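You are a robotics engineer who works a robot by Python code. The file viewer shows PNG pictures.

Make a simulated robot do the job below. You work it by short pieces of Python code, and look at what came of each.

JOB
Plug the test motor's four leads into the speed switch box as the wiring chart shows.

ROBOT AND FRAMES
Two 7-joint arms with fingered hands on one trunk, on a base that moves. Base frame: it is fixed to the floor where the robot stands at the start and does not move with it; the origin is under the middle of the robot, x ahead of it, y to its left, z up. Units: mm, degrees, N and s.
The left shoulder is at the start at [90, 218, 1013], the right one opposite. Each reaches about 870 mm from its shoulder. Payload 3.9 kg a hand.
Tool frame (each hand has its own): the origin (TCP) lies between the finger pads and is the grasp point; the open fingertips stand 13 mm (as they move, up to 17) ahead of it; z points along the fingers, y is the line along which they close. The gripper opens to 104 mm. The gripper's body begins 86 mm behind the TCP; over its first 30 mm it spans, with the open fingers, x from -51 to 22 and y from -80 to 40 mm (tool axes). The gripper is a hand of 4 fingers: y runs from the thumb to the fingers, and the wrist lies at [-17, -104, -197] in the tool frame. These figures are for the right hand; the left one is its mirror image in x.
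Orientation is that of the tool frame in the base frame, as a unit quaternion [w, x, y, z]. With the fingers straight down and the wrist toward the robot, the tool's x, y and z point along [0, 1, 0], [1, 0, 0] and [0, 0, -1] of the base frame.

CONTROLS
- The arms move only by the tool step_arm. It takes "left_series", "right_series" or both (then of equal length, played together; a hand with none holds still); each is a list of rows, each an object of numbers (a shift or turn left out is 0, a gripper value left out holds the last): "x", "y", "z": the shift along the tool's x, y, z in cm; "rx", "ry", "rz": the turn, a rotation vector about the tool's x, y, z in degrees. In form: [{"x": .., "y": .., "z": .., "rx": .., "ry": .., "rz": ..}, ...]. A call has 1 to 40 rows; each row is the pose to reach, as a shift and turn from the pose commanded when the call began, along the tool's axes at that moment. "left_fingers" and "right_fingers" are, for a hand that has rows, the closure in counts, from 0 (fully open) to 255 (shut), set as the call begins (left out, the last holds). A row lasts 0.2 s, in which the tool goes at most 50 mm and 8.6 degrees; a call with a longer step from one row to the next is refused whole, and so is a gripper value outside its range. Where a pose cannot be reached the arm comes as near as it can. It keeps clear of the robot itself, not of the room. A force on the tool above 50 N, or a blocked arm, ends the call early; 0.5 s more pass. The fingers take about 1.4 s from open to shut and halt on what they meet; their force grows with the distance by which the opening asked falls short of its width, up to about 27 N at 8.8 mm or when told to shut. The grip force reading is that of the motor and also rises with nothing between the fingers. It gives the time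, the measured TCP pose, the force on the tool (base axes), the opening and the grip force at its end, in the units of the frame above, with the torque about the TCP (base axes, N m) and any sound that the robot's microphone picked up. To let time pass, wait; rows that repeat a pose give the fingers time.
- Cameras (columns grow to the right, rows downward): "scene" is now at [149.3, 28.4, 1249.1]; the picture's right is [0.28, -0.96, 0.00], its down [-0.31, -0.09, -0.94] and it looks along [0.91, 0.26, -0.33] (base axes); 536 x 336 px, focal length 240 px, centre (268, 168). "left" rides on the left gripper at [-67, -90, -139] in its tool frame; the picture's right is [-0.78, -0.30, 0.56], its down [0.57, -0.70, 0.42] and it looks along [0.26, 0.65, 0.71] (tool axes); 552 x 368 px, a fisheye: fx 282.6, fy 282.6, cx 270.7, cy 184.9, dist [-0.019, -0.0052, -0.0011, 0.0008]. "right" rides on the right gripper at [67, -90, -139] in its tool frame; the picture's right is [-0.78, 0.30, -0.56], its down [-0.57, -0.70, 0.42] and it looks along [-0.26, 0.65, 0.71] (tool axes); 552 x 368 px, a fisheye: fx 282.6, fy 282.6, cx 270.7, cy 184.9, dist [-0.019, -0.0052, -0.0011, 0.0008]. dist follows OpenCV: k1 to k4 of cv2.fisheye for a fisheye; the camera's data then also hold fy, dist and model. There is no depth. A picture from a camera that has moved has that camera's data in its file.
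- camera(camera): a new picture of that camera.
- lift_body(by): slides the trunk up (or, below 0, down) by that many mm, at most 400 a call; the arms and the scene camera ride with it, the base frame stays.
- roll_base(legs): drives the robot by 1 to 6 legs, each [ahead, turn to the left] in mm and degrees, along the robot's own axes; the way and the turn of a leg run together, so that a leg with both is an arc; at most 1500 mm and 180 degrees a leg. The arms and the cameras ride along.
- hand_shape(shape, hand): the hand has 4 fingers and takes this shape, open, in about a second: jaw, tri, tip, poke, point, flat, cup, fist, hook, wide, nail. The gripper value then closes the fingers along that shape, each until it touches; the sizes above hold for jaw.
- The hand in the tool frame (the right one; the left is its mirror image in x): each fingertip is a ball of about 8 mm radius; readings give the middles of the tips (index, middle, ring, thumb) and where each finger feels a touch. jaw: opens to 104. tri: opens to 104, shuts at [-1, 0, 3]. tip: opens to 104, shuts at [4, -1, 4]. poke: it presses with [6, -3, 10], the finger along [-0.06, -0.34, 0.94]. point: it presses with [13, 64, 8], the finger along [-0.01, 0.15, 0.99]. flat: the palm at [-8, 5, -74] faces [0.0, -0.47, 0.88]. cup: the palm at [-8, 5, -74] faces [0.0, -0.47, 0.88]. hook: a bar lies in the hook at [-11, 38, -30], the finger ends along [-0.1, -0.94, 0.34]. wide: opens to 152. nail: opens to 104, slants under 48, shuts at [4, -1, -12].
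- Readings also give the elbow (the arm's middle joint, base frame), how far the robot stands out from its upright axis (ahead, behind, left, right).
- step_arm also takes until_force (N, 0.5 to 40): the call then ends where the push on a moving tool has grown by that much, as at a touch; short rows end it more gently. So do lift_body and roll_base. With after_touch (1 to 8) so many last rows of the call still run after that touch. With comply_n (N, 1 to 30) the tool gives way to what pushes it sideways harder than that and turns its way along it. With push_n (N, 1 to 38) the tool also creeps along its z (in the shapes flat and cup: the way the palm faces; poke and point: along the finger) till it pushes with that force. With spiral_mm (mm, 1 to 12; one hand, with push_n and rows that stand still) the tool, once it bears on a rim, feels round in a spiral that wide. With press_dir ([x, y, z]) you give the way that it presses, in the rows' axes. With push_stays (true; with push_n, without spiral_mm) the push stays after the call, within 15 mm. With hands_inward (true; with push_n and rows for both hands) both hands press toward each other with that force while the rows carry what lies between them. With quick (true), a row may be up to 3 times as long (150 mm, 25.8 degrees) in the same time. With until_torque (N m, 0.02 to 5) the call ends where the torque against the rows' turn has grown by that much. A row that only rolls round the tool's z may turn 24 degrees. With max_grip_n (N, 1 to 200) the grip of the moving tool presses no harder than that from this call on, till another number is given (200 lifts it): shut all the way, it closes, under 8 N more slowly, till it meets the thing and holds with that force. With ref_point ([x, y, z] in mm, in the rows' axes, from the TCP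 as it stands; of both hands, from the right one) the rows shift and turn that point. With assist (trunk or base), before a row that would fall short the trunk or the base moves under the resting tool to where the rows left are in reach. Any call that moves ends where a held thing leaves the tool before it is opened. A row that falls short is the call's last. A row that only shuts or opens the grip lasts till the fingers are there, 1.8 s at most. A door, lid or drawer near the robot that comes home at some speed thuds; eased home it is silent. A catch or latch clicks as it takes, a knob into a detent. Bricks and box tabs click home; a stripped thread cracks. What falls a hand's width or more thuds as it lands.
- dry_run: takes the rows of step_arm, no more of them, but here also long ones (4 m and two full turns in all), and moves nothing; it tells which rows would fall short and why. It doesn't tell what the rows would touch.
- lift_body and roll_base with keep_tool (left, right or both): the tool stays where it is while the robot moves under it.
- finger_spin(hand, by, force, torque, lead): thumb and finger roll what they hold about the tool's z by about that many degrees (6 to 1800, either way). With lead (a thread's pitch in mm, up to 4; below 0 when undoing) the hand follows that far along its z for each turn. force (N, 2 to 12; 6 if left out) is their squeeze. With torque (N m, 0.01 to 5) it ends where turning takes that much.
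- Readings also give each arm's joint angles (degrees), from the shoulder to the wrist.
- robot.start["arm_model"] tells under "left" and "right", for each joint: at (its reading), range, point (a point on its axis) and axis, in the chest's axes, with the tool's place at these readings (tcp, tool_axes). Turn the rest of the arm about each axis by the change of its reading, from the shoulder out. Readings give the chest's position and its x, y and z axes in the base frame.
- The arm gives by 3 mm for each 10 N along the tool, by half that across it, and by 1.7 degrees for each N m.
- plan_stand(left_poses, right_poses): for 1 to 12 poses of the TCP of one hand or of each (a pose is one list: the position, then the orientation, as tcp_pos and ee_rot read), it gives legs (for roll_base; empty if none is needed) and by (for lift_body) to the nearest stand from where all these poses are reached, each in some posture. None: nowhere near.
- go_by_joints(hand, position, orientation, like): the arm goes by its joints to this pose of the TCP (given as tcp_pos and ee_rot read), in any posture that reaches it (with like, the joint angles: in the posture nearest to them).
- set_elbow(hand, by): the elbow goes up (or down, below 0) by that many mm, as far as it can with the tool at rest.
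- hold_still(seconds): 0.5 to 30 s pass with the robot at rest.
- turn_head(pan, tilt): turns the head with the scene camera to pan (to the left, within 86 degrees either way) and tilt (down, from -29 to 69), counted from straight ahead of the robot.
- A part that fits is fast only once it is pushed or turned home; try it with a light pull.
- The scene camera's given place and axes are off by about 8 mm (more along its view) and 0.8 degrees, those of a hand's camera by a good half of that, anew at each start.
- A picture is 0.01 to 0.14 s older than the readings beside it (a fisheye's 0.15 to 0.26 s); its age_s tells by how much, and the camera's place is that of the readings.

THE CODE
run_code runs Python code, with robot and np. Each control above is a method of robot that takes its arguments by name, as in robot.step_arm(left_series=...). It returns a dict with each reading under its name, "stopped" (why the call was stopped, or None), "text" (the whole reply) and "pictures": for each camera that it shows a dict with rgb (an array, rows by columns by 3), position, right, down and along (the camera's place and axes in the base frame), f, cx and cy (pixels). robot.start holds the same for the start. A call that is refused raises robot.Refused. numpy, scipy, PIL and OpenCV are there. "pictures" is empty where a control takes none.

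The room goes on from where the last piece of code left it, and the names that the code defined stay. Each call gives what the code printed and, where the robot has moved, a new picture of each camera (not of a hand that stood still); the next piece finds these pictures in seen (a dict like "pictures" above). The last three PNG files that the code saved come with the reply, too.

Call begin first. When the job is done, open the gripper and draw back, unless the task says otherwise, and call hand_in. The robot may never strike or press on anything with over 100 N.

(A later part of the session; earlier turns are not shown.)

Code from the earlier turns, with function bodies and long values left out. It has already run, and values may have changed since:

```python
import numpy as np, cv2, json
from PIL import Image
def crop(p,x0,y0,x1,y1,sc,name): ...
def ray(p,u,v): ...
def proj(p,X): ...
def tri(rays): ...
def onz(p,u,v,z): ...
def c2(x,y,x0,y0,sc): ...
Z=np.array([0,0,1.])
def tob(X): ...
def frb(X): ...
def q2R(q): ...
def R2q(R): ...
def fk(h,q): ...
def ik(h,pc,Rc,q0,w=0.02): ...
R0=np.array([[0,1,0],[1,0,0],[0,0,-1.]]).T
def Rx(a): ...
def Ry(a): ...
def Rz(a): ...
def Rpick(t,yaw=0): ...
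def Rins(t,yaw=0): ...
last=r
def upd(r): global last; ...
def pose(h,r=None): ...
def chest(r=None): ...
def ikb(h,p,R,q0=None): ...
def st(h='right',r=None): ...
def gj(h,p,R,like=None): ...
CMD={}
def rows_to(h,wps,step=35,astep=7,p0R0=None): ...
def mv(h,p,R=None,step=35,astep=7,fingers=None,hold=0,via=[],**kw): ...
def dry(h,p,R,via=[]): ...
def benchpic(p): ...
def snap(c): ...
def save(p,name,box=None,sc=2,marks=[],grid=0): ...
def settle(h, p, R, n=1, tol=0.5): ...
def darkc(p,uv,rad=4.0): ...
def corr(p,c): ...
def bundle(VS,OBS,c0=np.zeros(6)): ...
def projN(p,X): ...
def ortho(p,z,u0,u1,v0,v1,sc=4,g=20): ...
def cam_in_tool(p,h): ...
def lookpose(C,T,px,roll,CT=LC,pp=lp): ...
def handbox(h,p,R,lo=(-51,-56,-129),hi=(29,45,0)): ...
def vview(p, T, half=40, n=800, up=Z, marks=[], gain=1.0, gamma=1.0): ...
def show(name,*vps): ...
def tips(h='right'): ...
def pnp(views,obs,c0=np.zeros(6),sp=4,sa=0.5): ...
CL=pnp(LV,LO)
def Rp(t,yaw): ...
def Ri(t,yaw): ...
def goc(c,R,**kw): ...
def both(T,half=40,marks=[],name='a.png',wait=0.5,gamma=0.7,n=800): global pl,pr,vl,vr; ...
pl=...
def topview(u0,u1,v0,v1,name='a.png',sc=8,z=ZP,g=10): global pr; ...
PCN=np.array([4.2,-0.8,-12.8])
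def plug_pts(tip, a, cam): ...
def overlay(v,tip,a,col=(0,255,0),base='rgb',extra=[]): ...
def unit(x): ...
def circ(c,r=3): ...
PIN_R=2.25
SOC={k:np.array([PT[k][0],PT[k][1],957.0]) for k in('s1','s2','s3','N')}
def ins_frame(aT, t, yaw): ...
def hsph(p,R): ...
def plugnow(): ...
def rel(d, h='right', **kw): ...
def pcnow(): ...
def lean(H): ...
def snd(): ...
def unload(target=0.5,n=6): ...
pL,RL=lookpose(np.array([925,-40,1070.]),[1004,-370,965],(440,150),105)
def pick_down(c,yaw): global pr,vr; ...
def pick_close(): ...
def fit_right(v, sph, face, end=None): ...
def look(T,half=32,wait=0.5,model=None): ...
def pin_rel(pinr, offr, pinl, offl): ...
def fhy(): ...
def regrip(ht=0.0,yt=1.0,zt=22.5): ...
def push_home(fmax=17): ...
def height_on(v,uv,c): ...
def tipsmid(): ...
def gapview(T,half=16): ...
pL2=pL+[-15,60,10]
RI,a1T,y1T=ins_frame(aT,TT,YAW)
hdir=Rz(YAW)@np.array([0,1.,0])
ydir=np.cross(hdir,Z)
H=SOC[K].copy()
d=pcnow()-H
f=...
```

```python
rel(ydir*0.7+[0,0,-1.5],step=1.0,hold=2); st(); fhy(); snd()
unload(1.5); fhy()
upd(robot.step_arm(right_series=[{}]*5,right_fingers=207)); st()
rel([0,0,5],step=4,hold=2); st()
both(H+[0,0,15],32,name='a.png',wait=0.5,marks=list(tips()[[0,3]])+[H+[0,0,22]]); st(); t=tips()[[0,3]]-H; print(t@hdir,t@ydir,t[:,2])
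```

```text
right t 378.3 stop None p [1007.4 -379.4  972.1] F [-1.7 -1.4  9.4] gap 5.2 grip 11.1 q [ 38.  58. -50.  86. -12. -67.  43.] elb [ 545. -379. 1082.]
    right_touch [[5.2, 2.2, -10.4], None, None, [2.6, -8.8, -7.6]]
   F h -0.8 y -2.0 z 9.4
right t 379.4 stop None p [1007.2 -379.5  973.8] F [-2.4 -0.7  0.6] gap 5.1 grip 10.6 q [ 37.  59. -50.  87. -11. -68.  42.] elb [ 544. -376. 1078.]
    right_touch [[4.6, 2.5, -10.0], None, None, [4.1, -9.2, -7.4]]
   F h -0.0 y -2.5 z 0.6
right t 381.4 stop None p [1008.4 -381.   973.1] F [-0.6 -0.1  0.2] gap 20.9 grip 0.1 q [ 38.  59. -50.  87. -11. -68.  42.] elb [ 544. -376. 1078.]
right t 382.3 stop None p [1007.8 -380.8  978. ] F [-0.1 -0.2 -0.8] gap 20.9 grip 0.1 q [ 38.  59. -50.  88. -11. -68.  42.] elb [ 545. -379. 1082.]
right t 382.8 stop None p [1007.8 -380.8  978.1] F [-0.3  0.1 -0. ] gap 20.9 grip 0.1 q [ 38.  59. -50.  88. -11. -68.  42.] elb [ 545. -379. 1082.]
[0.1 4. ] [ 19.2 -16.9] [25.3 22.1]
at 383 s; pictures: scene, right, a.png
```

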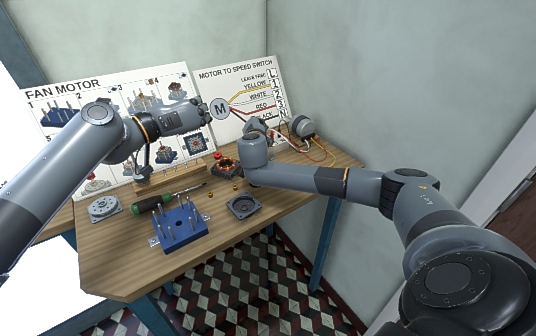

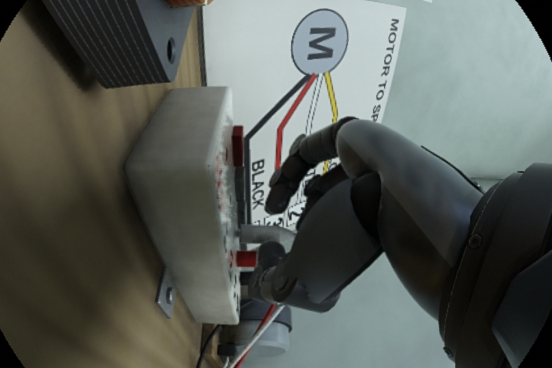

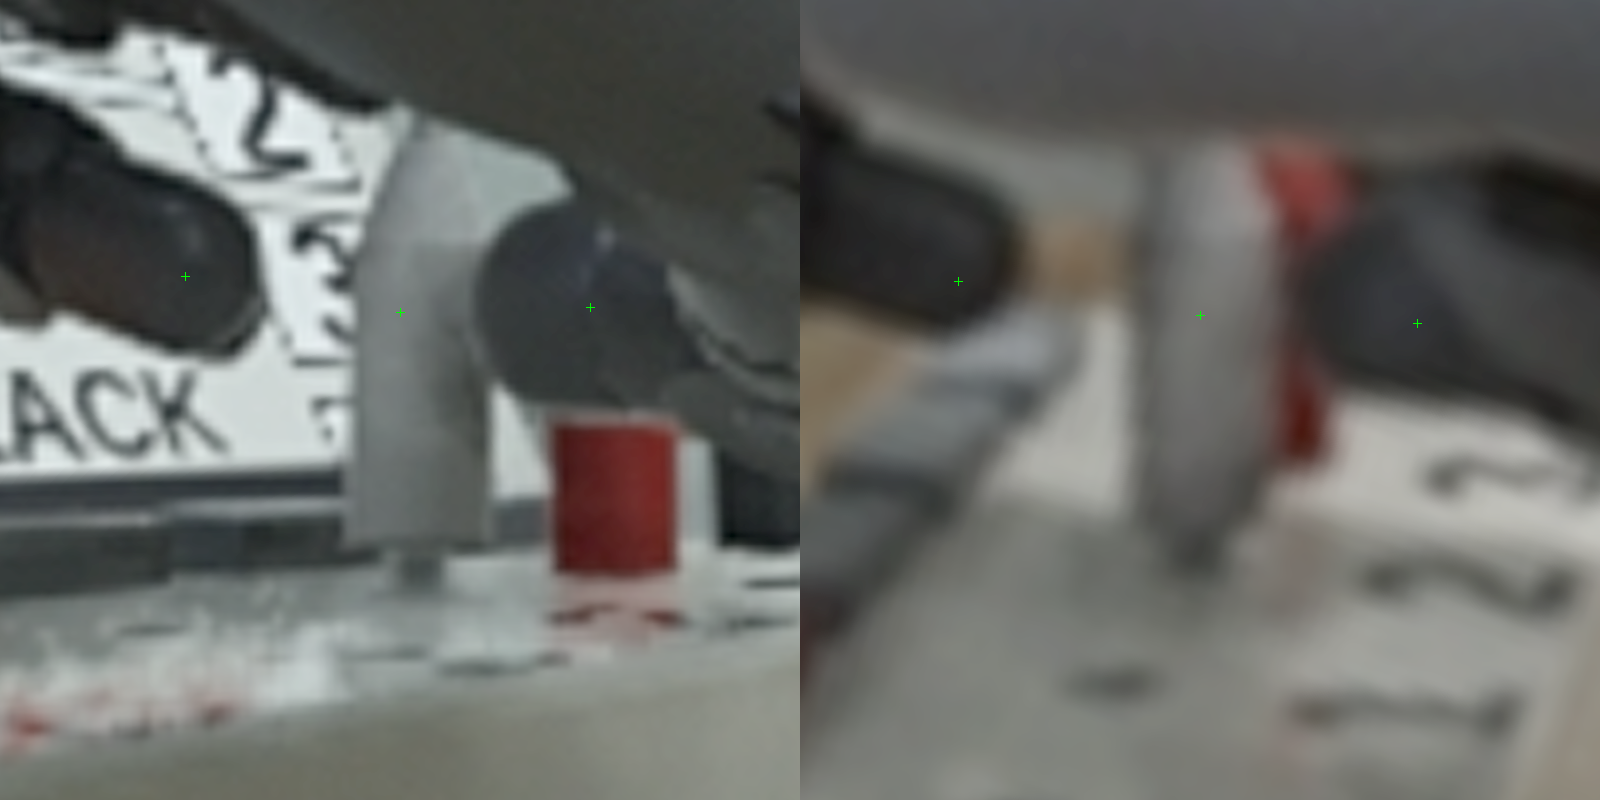

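```python
rel(-hdir*3.8+ydir*0.0+[0,0,-1],step=2,hold=2); t=tipsmid()-H; print(t@hdir,t@ydir,t[2])
upd(robot.step_arm(right_series=[{}]*7,right_fingers=255,max_grip_n=22)); st(); fhy()
both(H+[0,0,15],32,name='b.png',wait=0)
if last['right_touch'][0] is not None and last['right_touch'][3] is not None and abs((last['right_touch'][0][2]+last['right_touch'][3][2])/2+12.5)<2.5:
    print('snapped',push_home())
    both(H+[0,0,15],32,name='a.png',wait=0.5)
```

```text
-0.3634977978438406 1.7148444329786212 24.984875814401562
right t 386.7 stop None p [1008.7 -382.8  976.4] F [0.1 0.4 0.1] gap 4.1 grip 19.1 q [ 38.  59. -50.  87. -11. -67.  42.] elb [ 545. -379. 1083.]
    right_touch [[5.1, 2.2, -11.8], None, None, [1.2, -9.7, -13.0]]
   F h 0.4 y 0.2 z 0.1
right t 388.1 stop None p [1009.2 -384.1  976.8] F [1.4 0.9 3.3] gap 4.1 grip 22.4 q [ 38.  59. -50.  87. -11. -67.  42.] elb [ 544. -380. 1082.]
    right_touch [[5.9, 1.8, -12.3], None, None, [1.3, -8.8, -12.8]]
right t 389.4 stop None p [1008.9 -382.2  975.7] F [ 1.2 -0.3  6. ] gap 4.0 grip 22.2 q [ 38.  58. -50.  86. -12. -67.  42.] elb [ 545. -380. 1077.]
    right_touch [[6.8, 2.0, -12.7], None, None, [1.4, -8.0, -14.2]]
right t 390.7 stop None p [1009.8 -382.8  975.4] F [ 1.2  0.3 10.2] gap 4.1 grip 22.2 q [ 38.  58. -50.  86. -12. -67.  42.] elb [ 546. -377. 1079.]
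    right_touch [[5.9, 2.5, -11.8], None, None, [1.8, -8.1, -14.1]]
right t 391.8 stop None p [1009.9 -382.7  975.2] F [ 0.5  0.2 11.7] gap 4.1 grip 22.1 q [ 38.  58. -50.  86. -12. -67.  42.] elb [ 549. -376. 1080.]
    right_touch [[6.4, 1.8, -11.6], None, None, [1.0, -7.7, -13.7]]
right t 393.1 stop None p [1009.9 -382.5  971.5] F [-0.2  0.1 12. ] gap 4.9 grip 21.8 q [ 38.  58. -50.  86. -12. -66.  43.] elb [ 544. -377. 1079.]
    right_touch [[6.4, 1.7, -11.1], None, None, [0.7, -8.5, -13.5]]
SOUND heard: snap
right t 394.1 stop None p [1009.6 -382.1  971.3] F [-1.1 -0.3 11.5] gap 4.9 grip 22.1 q [ 37.  58. -50.  85. -12. -66.  43.] elb [ 548. -375. 1078.]
    right_touch [[5.2, 2.5, -11.6], None, None, [1.1, -8.2, -13.6]]
right t 395.2 stop None p [1008.6 -381.7  971. ] F [-0.1 -0.4 14.3] gap 5.0 grip 22.3 q [ 37.  58. -50.  86. -12. -66.  43.] elb [ 545. -376. 1078.]
    right_touch [[6.3, 2.0, -12.9], None, None, [1.6, -9.3, -14.6]]
snapped True
at 396 s; pictures: scene, right, b.png, a.png
```

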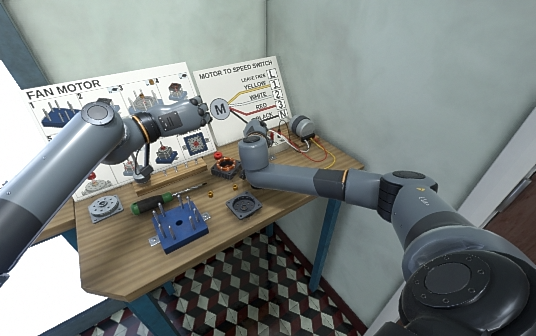

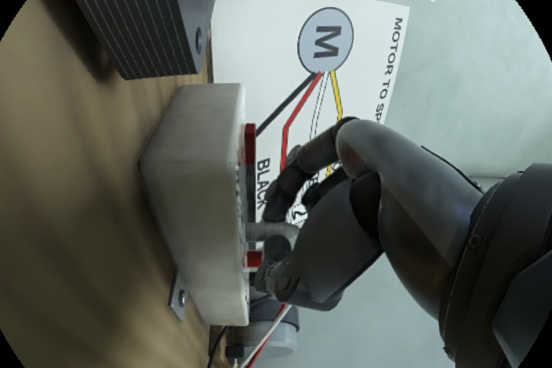

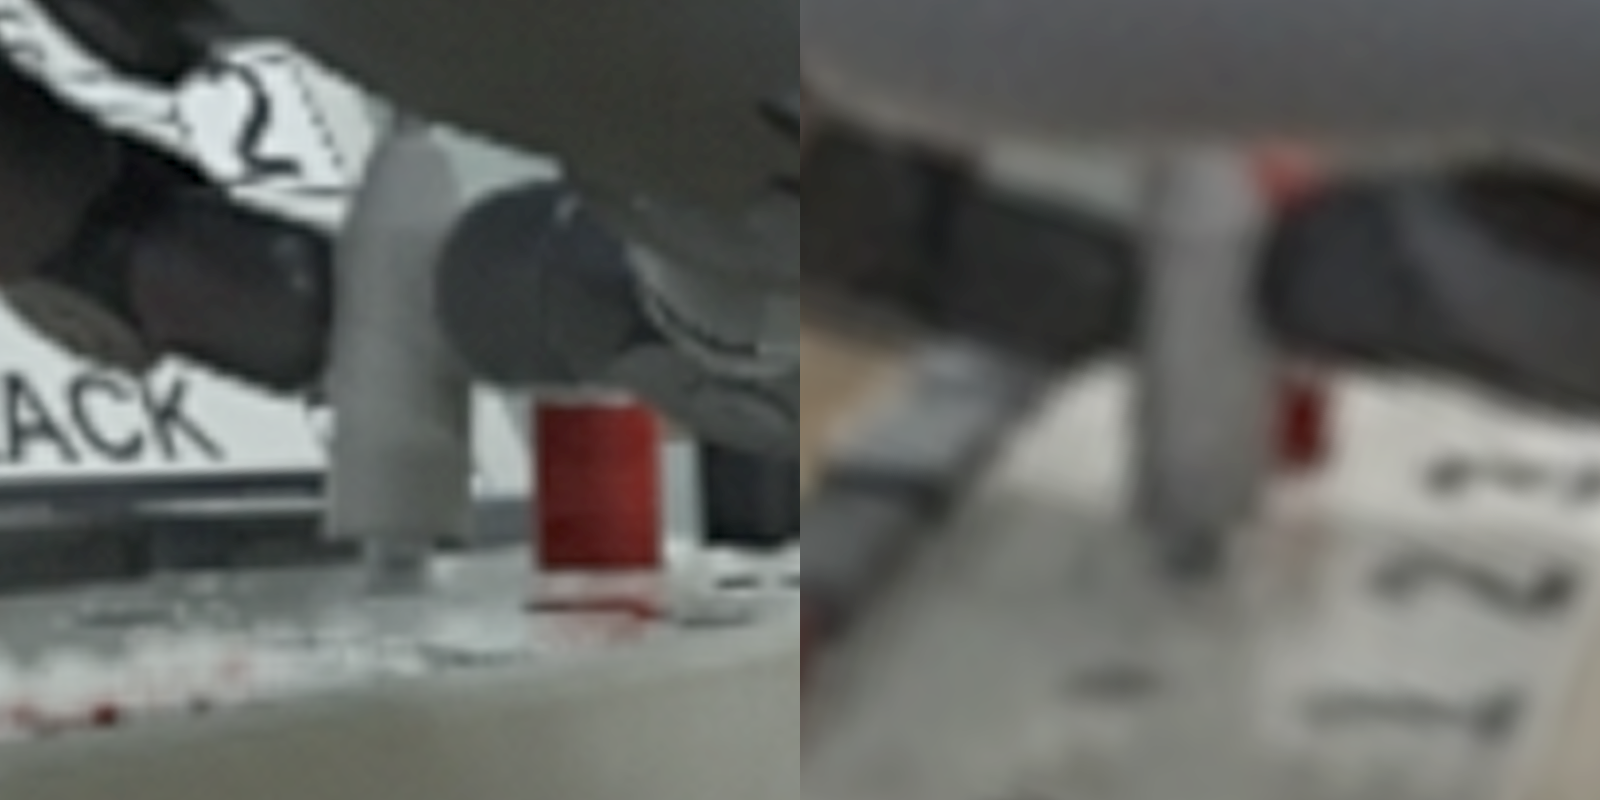

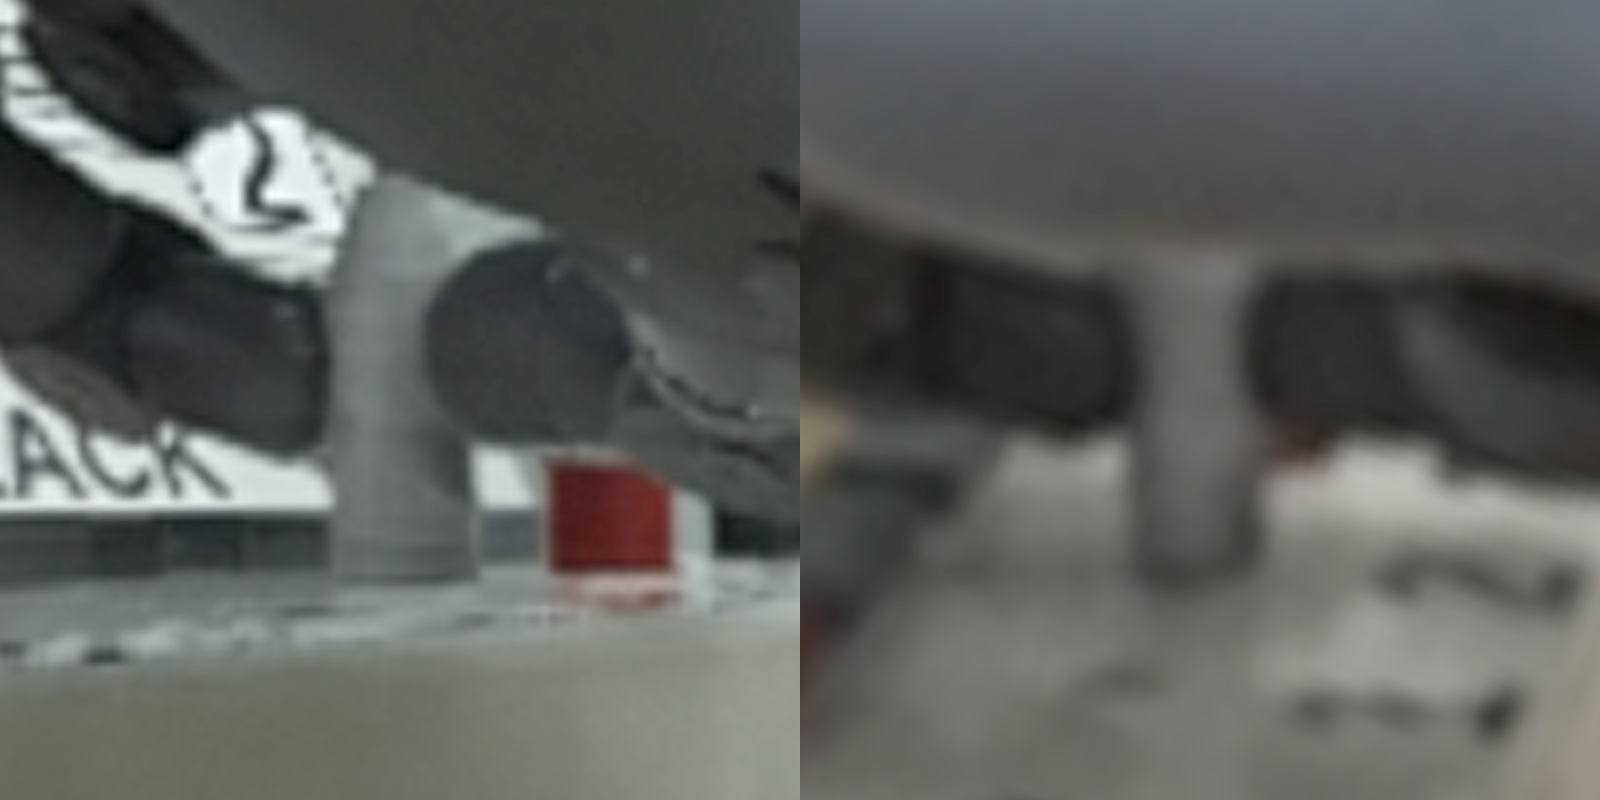

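```python
unload(1.5); fhy()
upd(robot.step_arm(right_series=[{}]*5,right_fingers=203)); st()
rel([hdir*14+[0,0,5],hdir*26+[0,0,28],hdir*34+[0,0,52]],step=7,hold=1,until_force=5); st()
both(SOC['s3']+[0,0,25],70,name='b.png',wait=0.5)
mv('left',pL2,RL,hold=0)
CMD.pop('right',None)
mv('right',[910,-350,1045],RI)
R=Rz(-8)@R0; p=np.array([840,-385,1005.])
mv('right',p,R,hold=2); settle('right',p,R,1); st()
topview(800,890,-410,-290,sc=8)
```

```text
right t 397.2 stop None p [1009.5 -381.6  972.4] F [-1.2  0.3  5.6] gap 4.9 grip 22.2 q [ 37.  58. -50.  86. -12. -67.  42.] elb [ 544. -379. 1079.]
    right_touch [[5.8, 2.2, -12.4], None, None, [2.6, -9.2, -13.7]]
right t 398.1 stop None p [1009.5 -382.1  972.8] F [-1.1  0.8  2.9] gap 4.9 grip 21.7 q [ 37.  58. -50.  86. -12. -67.  42.] elb [ 543. -379. 1079.]
    right_touch [[5.5, 2.0, -11.7], None, None, [2.2, -9.5, -13.6]]
right t 398.8 stop None p [1009.2 -384.1  972.3] F [-1.9  0.9  0.6] gap 4.9 grip 21.9 q [ 37.  58. -50.  86. -12. -67.  42.] elb [ 543. -379. 1079.]
    right_touch [[5.9, 2.1, -11.4], None, None, [2.4, -9.3, -13.0]]
   F h 1.3 y -1.6 z 0.6
right t 400.8 stop None p [1007.9 -383.9  973.2] F [-0.8  0.7  0.1] gap 21.8 grip 0.1 q [ 37.  58. -50.  86. -12. -67.  42.] elb [ 543. -380. 1079.]
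right t 404.0 stop None p [1000.1 -351.6 1025.1] F [ 0.2 -0.3  0.3] gap 21.4 grip 0.1 q [ 40.  60. -48.  94.  -7. -75.  37.] elb [ 550. -382. 1091.]
right t 409.7 stop None p [ 838.7 -385.5 1003.3] F [-0.1 -0.4  0.4] gap 21.4 grip 0.1 q [ -5.  80.   7. 118.  61. -65.  36.] elb [ 390. -448. 1149.]
at 410 s; pictures: scene, right, left, b.png, a.png
```

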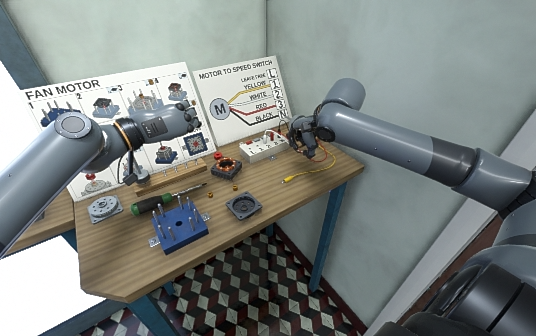

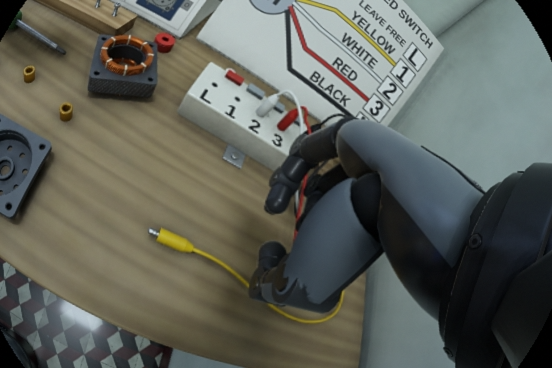

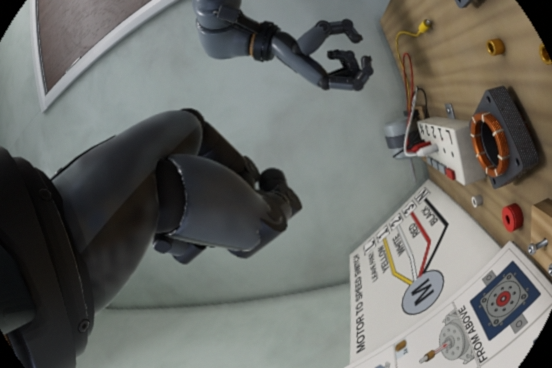

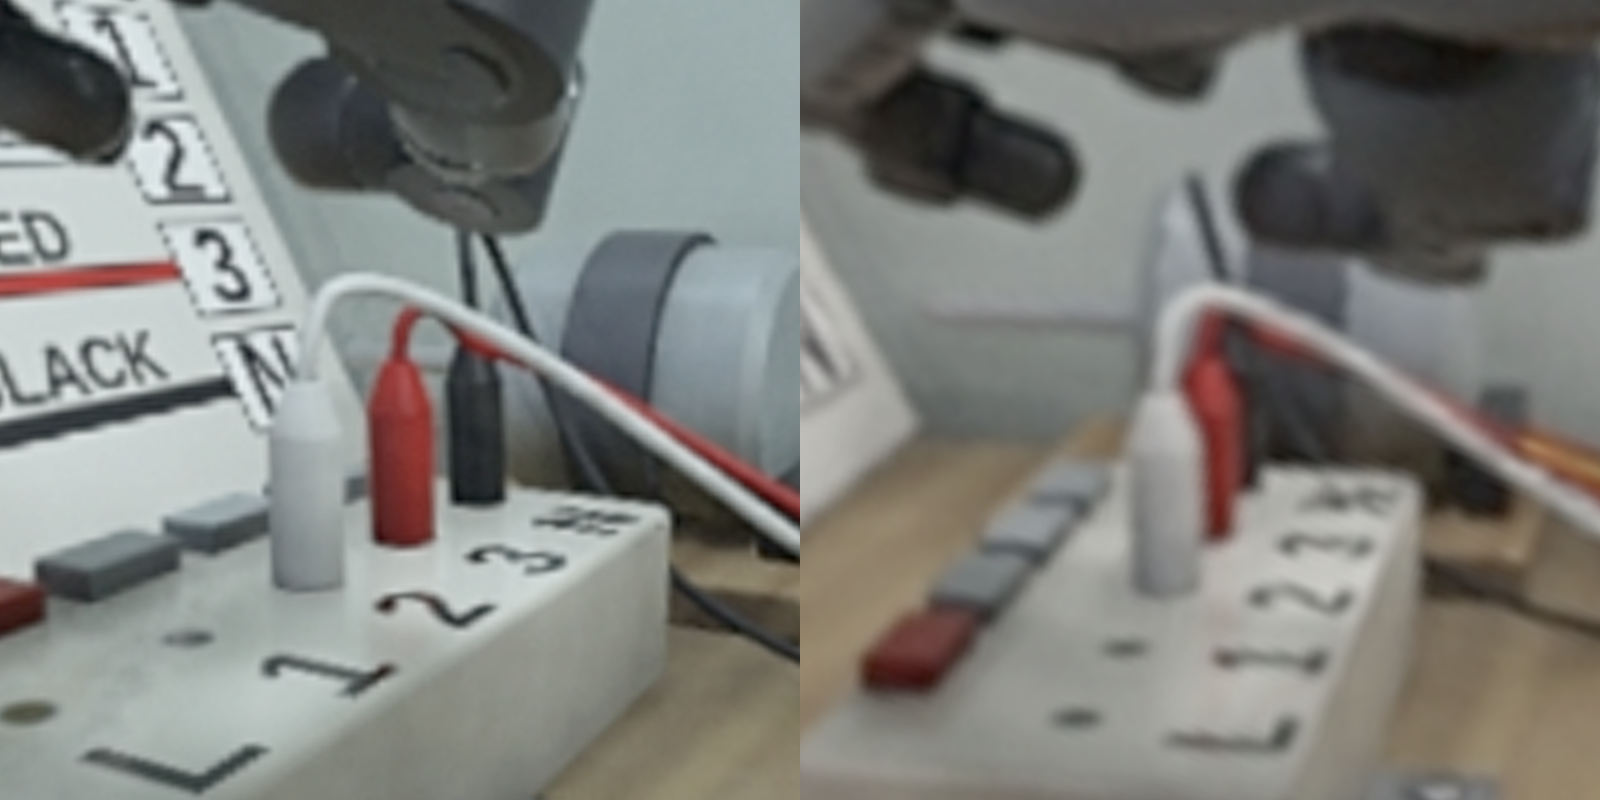

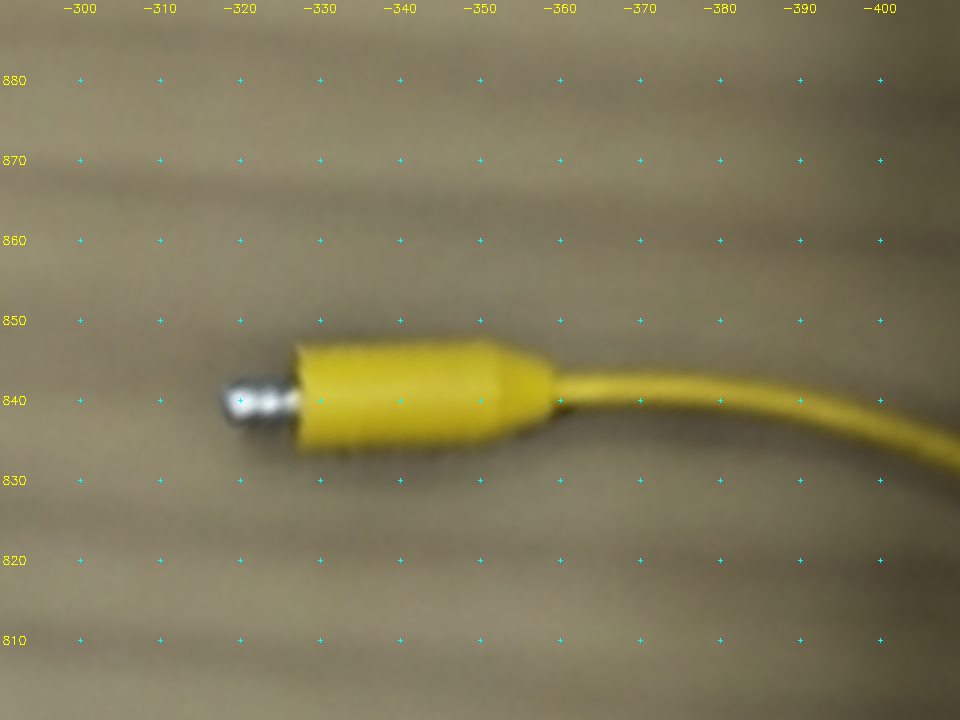

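```python
pick_down([840.7,-341.8],-8)
```

```text
right t 412.4 stop None p [ 842.4 -345.8  931.1] F [ 0.5 -0.5  0.7] gap 21.4 grip 0.1 q [ -3.  75.  -7. 120.  48. -61.  44.] elb [ 399. -438. 1113.]
right t 413.7 stop None p [ 839.8 -346.   922.4] F [ 0.2 -0.3 -0.5] gap 21.4 grip 0.1 q [ -3.  74.  -7. 119.  48. -60.  43.] elb [ 395. -438. 1106.]
STOPPED stopped in row 10 (right hand): the force on the tool changed by as much as was asked; the commanded pose now lies on the row's line, as far along as the tool got
right t 416.4 stop stopped in row 10 (right hand): the force on the tool changed by as much as was asked; the commanded pose now lies on the row's line, as far along as the tool got p [ 841.5 -346.4  914.8] F [-0.7 -0.2  2.5] gap 20.9 grip 0.1 q [ -3.  74.  -8. 119.  47. -59.  43.] elb [ 395. -438. 1105.]
    right_touch [[9.0, 16.5, -3.4], None, None, [5.7, -14.0, -3.7]]
[[ 859.6 -340.2  927.3]
 [ 823.3 -343.9  927.7]]
at 417 s; pictures: scene, right, a.png
```

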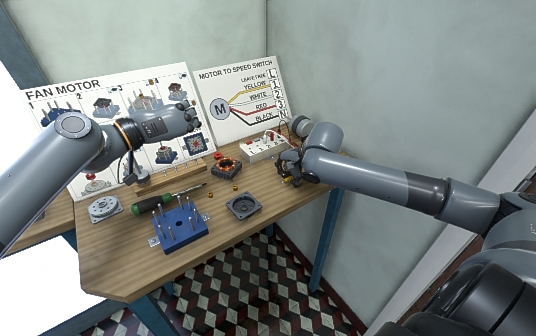

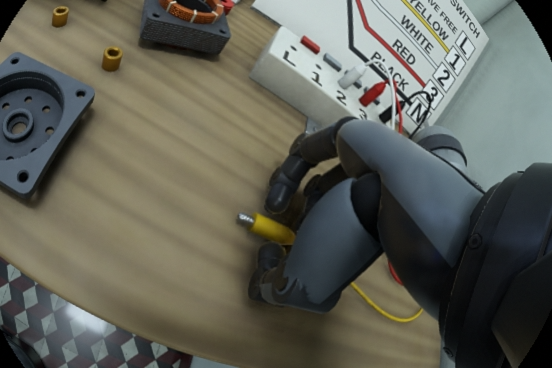

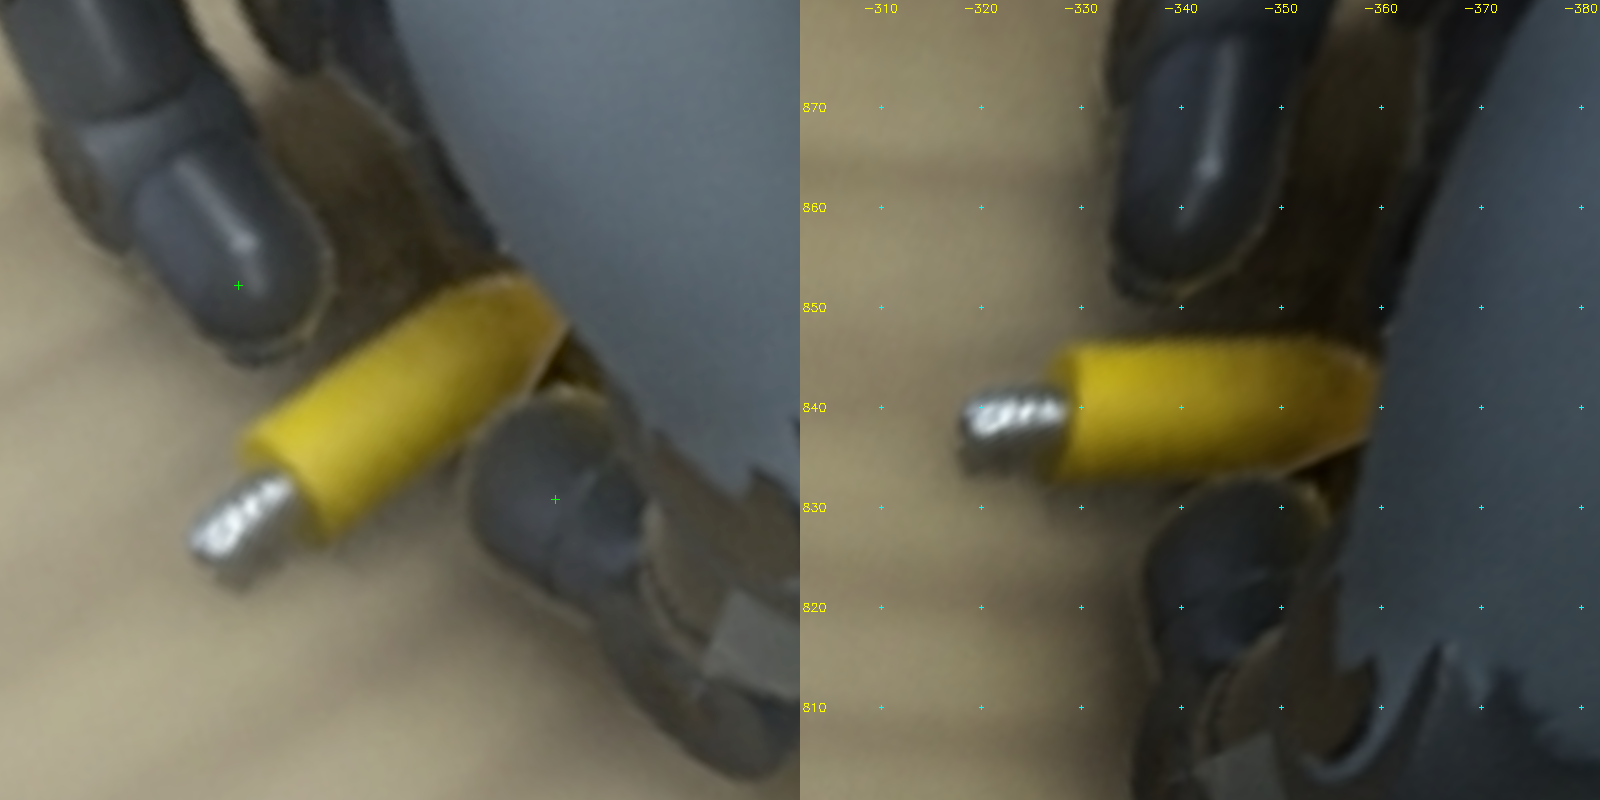

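```python
ok=pick_close(); print(ok)
if ok:
    R=Rz(0)@Rx(-15)@R0; c=np.array([875,-340,1005.]); p=c-R@PCN
    p0,R0_=pose('right')
    mv('right',p,R,via=[(p0+[0,-5,35],R0_)],step=14,astep=4,hold=1); st(); print(last['right_fingertips'])
    both(c,35,name='a.png'); st()
    show('a.png',overlay(vr,*plugnow()),overlay(vl,*plugnow()))
```

```text
right t 419.3 stop None p [ 840.  -346.4  914.8] F [ 0.  -0.3  2.6] gap 8.4 grip 5.1 q [ -3.  74.  -8. 119.  47. -59.  43.] elb [ 394. -440. 1103.]
    right_touch [[6.6, 4.8, -10.4], None, None, [2.7, -7.8, -11.4]]
right t 420.8 stop None p [ 840.  -348.   931.3] F [-0.  -0.2  0.8] gap 7.9 grip 5.7 q [ -4.  75.  -5. 120.  49. -61.  43.] elb [ 393. -441. 1112.]
    right_touch [[6.0, 3.3, -12.6], None, None, [2.1, -7.7, -11.5]]
right t 421.6 stop None p [ 840.1 -348.2  931.3] F [-0.2  0.  -0.1] gap 4.7 grip 10.8 q [ -4.  75.  -5. 120.  49. -61.  43.] elb [ 393. -441. 1112.]
    right_touch [[6.2, 3.6, -11.4], None, None, [2.0, -7.3, -12.6]]
True
right t 423.6 stop None p [ 876.3 -347.9  995.3] F [-0.   1.1  0.2] gap 4.6 grip 11.6 q [ 16.  79. -17. 118.  47. -71.  35.] elb [ 447. -438. 1144.]
    right_touch [[6.0, 3.2, -9.6], None, None, [2.4, -6.0, -10.9]]
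[[8.6, 7.9, -12.0], [-10.9, -1.8, -56.9], [-29.9, -4.2, -64.0], [-1.2, -12.9, -13.4]]
right t 424.1 stop None p [ 876.  -347.8  995.3] F [-0.  -0.   0.2] gap 4.6 grip 11.2 q [ 16.  79. -17. 118.  47. -71.  35.] elb [ 448. -438. 1141.]
    right_touch [[5.7, 3.0, -9.9], None, None, [1.5, -7.1, -11.0]]
at 424 s; pictures: scene, right, a.png
```

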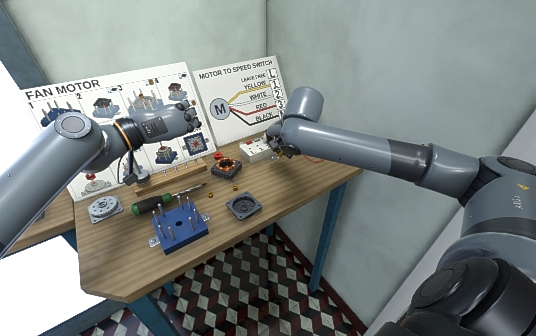

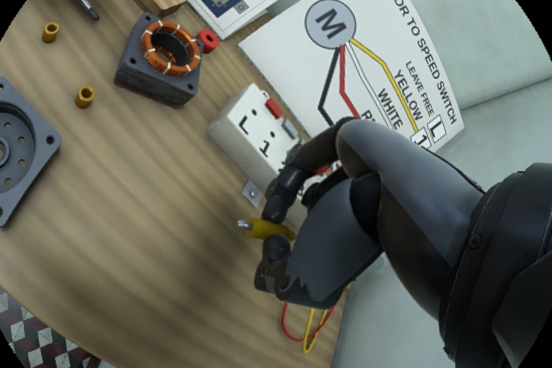

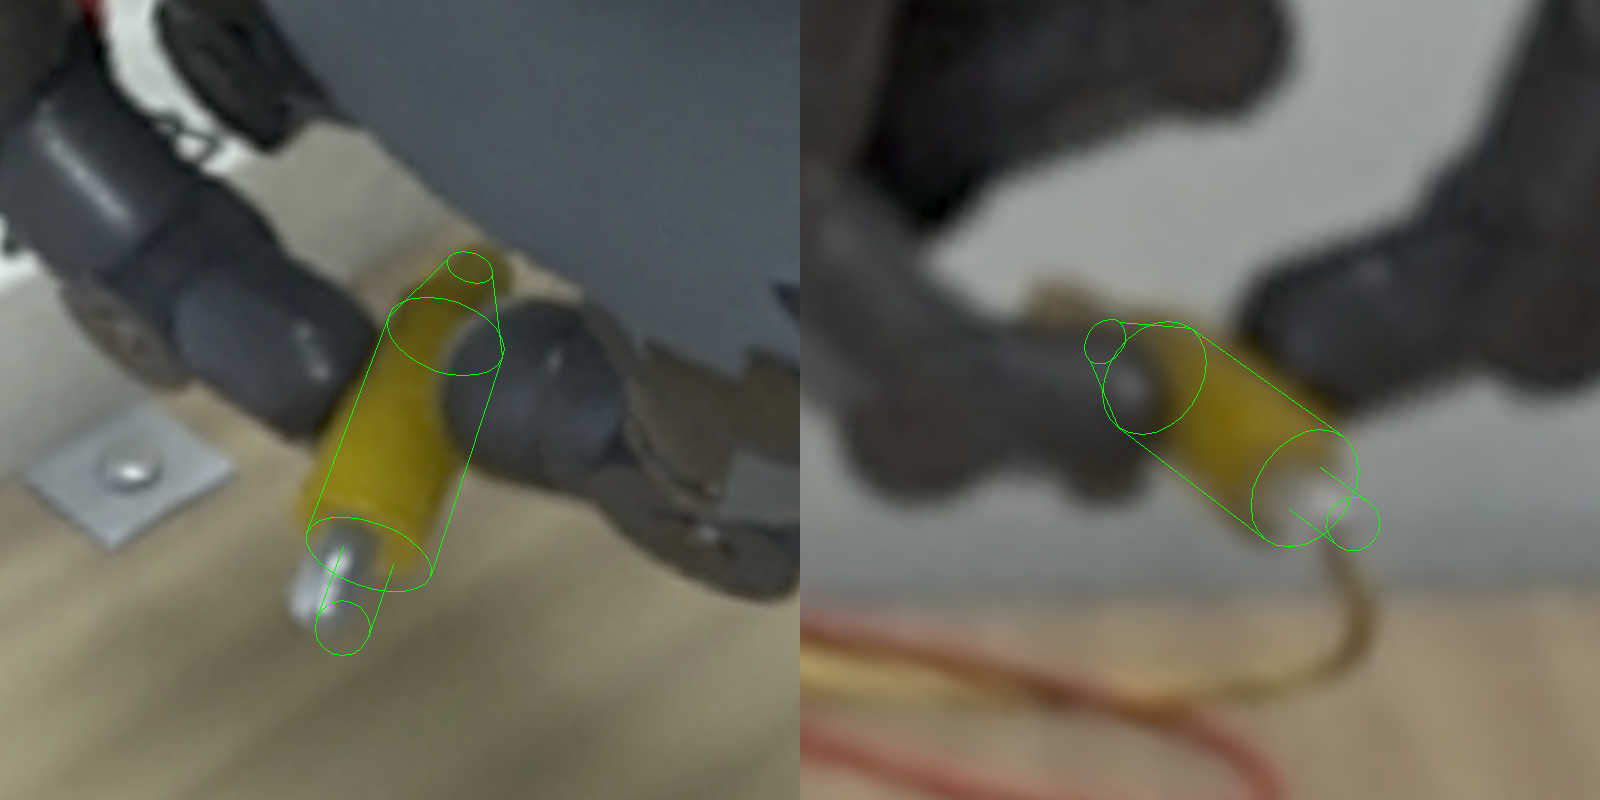

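```python
sphT,aT=fit_right(vr,(318,598),(352,532),(485,265)); tipT=sphT+aT*PIN_R
YAW=19; TT=36
RI,a1T,y1T=ins_frame(aT,TT,YAW); hdir=Rz(YAW)@np.array([0,1.,0]); ydir=np.cross(hdir,Z)
K='s1'; H=SOC[K].copy()
pN=H-RI@sphT
print([ (c-H).round().astype(int).tolist() for c,r_ in hsph(pN,RI)], hsph(pN,RI)[-2][0])
mv('right',pN+hdir*15+[-50,0,50],RI,step=15,astep=5); st()
mv('right',pN+[0,0,18],RI,via=[(pN+hdir*15+[0,0,28],RI)],step=12,hold=2); settle('right',pN+[0,0,18],RI,1); st()
look(H+[0,0,18],36)
```

```text
sph [ 24.   -9.5 -11.1] a [0.92, -0.38, -0.05] L 21.8 res [-0.1  0.3 -0.1 -0.2 -0.1 -0.4  0.1  0.3 -0.2 -0.1 -0.7]
[[14, -7, 19], [29, 0, 25], [39, 18, 39], [16, 51, 59], [-8, -13, 19], [-32, -11, 15], [-49, 19, 27], [-46, 61, 57], [24, 2, 53], [17, -10, 70], [-14, -9, 59], [2, 20, 96], [-58, 39, 96], [-102, 119, 11], [-148, 113, 103]] [ 902.6 -221.1  968.1]
right t 426.4 stop None p [ 956.5 -347.8 1022.9] F [-0.2 -1.2 -0.4] gap 4.3 grip 10.8 q [ 32.  66. -44. 106.  -8. -75.  40.] elb [ 515. -405. 1101.]
    right_touch [[6.3, 3.3, -10.4], None, None, [2.4, -6.9, -10.7]]
right t 428.9 stop None p [1012.5 -359.4  992.7] F [-0.   0.1  0.6] gap 4.4 grip 10.5 q [ 38.  59. -49.  90. -10. -68.  40.] elb [ 546. -380. 1083.]
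    right_touch [[5.6, 3.1, -10.6], None, None, [1.4, -8.4, -10.5]]
at 429 s; pictures: scene, right, a.png
```

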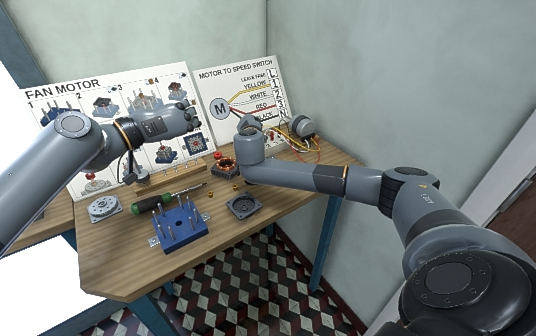

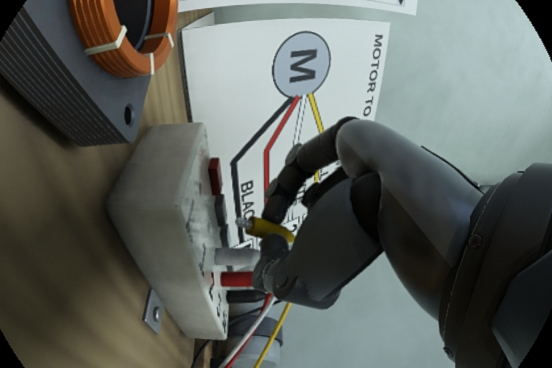

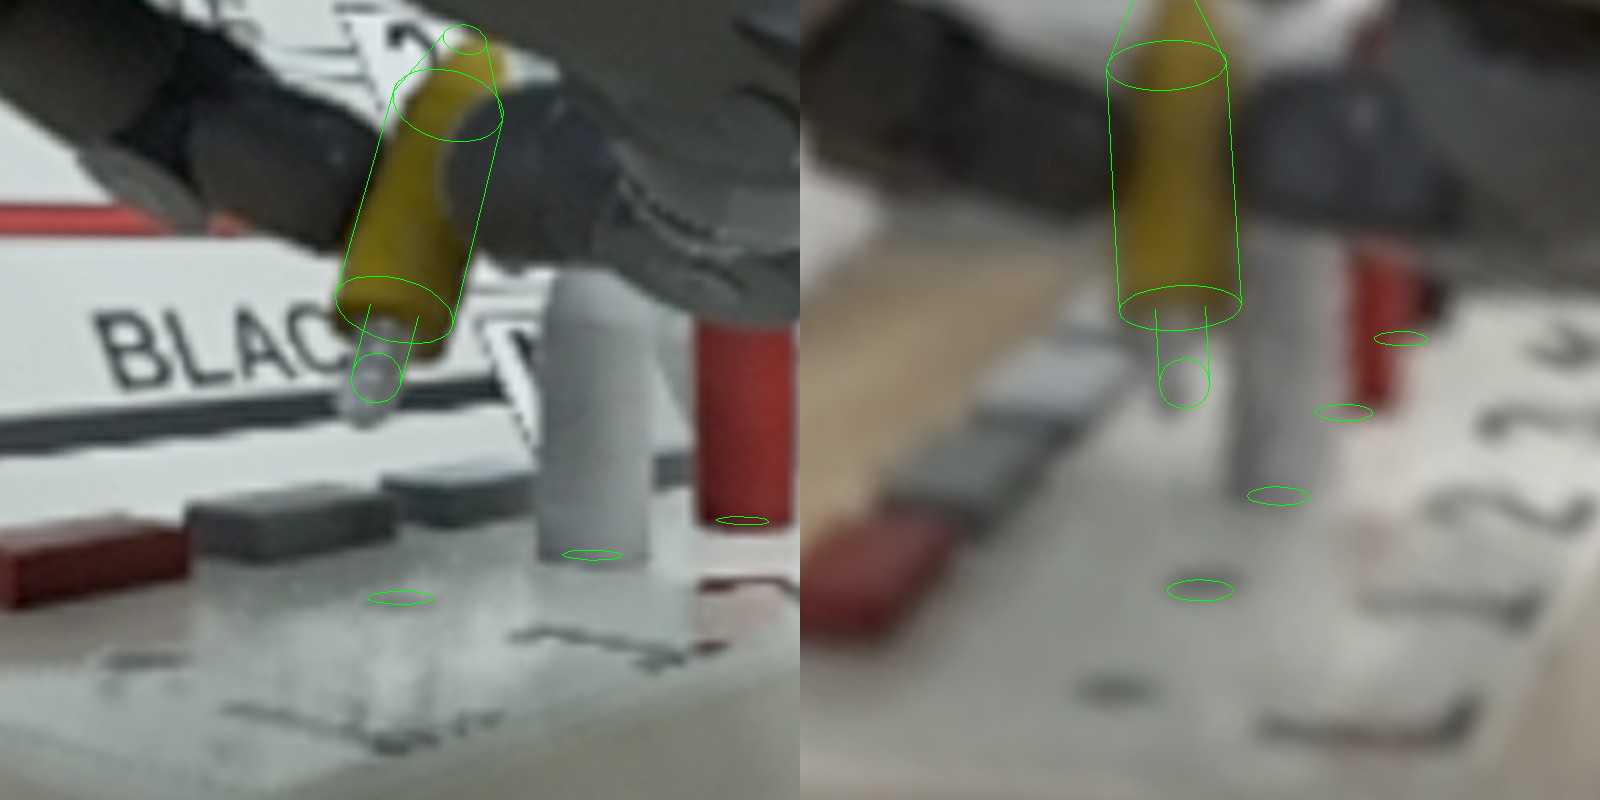

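```python
d=pin_rel((362,403),(1,4),(378,393),(5,-3))
sphT=pose('right')[1].T@(H+d-pose('right')[0]); tipT=sphT+aT*PIN_R
rel(-d-hdir*0.5+[0,0,6.5],step=6,hold=2,until_force=3); st()
look(H+[0,0,12],26)
v=vview(corr(pl,CL),[915,-220,955],70,700,gamma=0.7); show('b.png',v)
```

```text
pin rel. to mouth: h 2.2 y 2.7 z 18.5 model [ 0.9  2.2 20.1] pure [ 1.9  2.8 18.6]
right t 430.6 stop None p [1010.2 -362.9  979.3] F [-0.1 -0.3 -0.3] gap 4.4 grip 10.9 q [ 37.  58. -49.  89. -11. -66.  42.] elb [ 545. -377. 1079.]
    right_touch [[6.4, 3.2, -10.3], None, None, [2.4, -8.5, -11.3]]
at 431 s; pictures: scene, right, a.png, b.png
```

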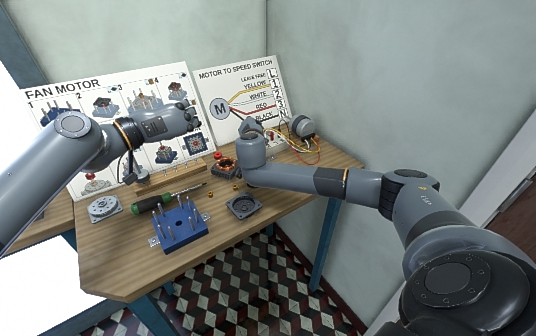

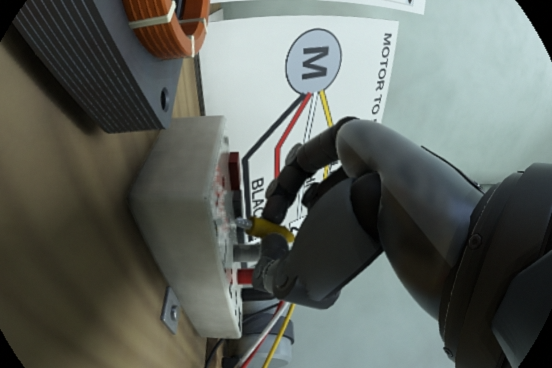

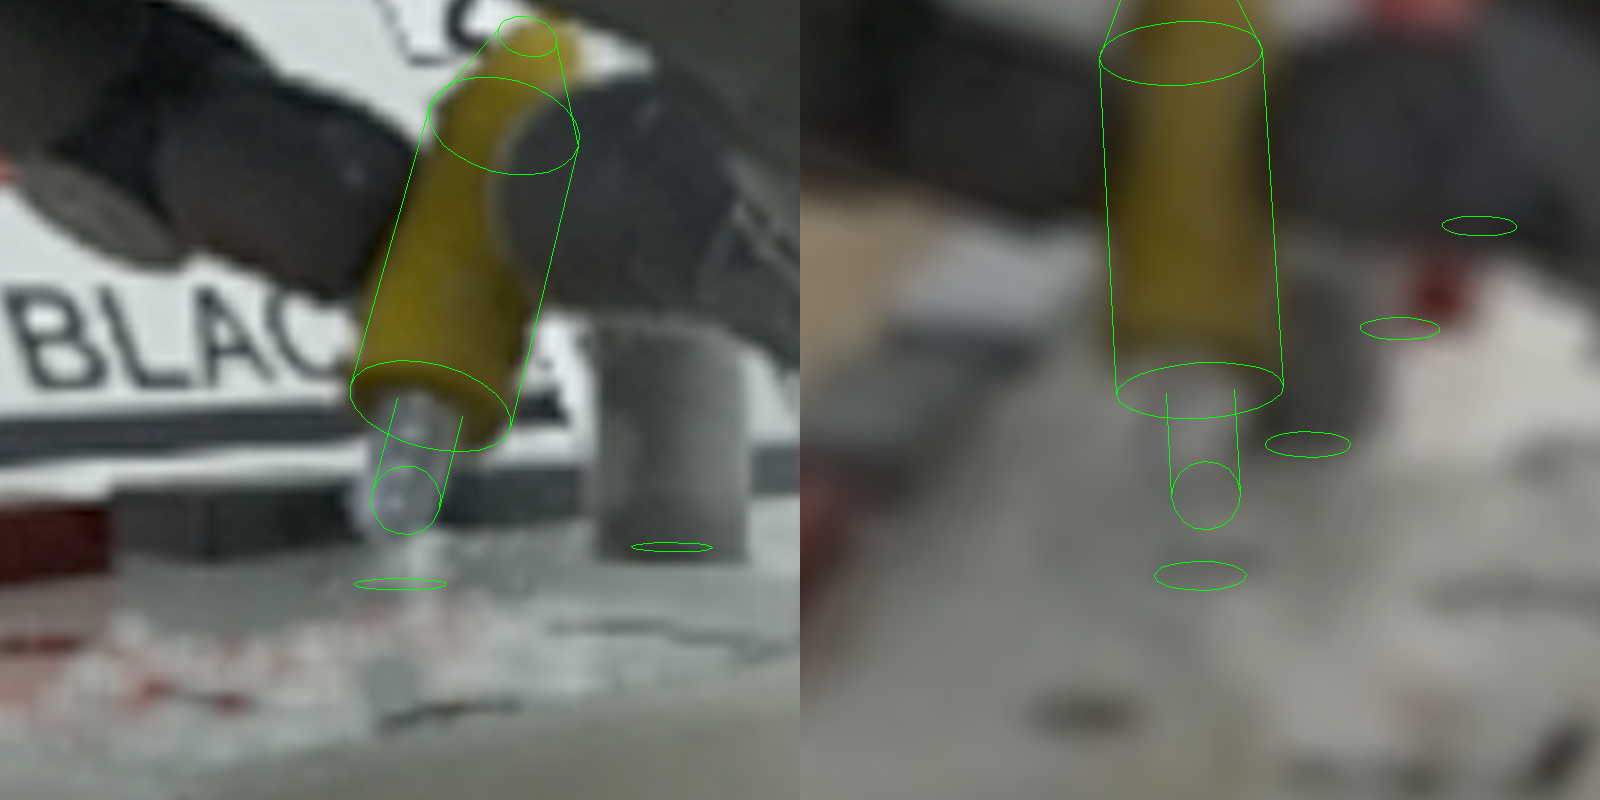

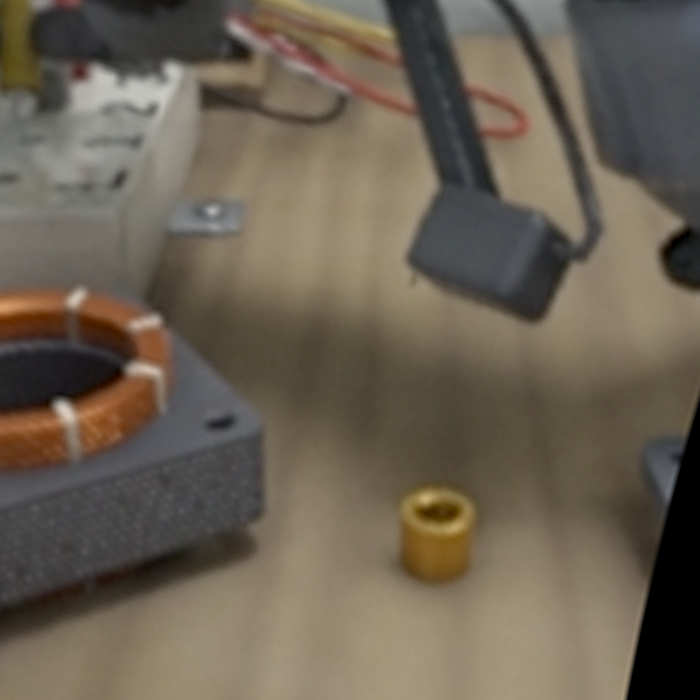

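```python
d=pin_rel((388,508),(-4,9),(405,480),(-5,-18))
rel(-hdir*np.clip(d@hdir+0.5,-1.5,1.5)*0.7-ydir*(d@ydir)*0.7,step=2,hold=1)
rel([0,0,-9],step=0.8,hold=0,until_force=1.8); st(); lean(H)
look(H+[0,0,14],28,wait=0,model=(H-Z*2.5,-Z)); Image.open('a.png').save('b.png')
rel(hdir*5+ydir*0.5+[0,0,1.0],step=1.2,hold=2,until_force=5); st(); lean(H); f=fhy()
look(H+[0,0,14],28,wait=0,model=(H-Z*2.5,-Z))
```

```text
pin rel. to mouth: h 1.4 y -0.2 z 5.7 model [-0.3 -0.1  5.5] pure [-1.1  1.9  5.9]
STOPPED stopped in row 8 (right hand): the force on the tool changed by as much as was asked; the commanded pose now lies on the row's line, as far along as the tool got
right t 433.7 stop stopped in row 8 (right hand): the force on the tool changed by as much as was asked; the commanded pose now lies on the row's line, as far along as the tool got p [1010.8 -365.9  975.6] F [ 0.7 -1.3  1.4] gap 4.4 grip 11.4 q [ 37.  58. -49.  88. -11. -66.  42.] elb [ 544. -381. 1076.]
    right_touch [[5.8, 3.6, -9.8], None, None, [2.6, -7.5, -10.9]]
pinch rel. to mouth: h -15.6 y -2.4 z 20.4  L 25.8 tilt 37.3
right t 435.3 stop None p [1009.4 -361.7  976.1] F [ 0.5 -0.7  0.2] gap 4.4 grip 11.4 q [ 37.  58. -49.  89. -11. -67.  42.] elb [ 544. -381. 1076.]
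    right_touch [[5.6, 3.5, -10.7], None, None, [2.1, -6.4, -10.3]]
pinch rel. to mouth: h -11.4 y -2.0 z 21.4  L 24.3 tilt 28.0
   F h -0.8 y 0.3 z 0.2
at 435 s; pictures: scene, right, b.png, a.png
```

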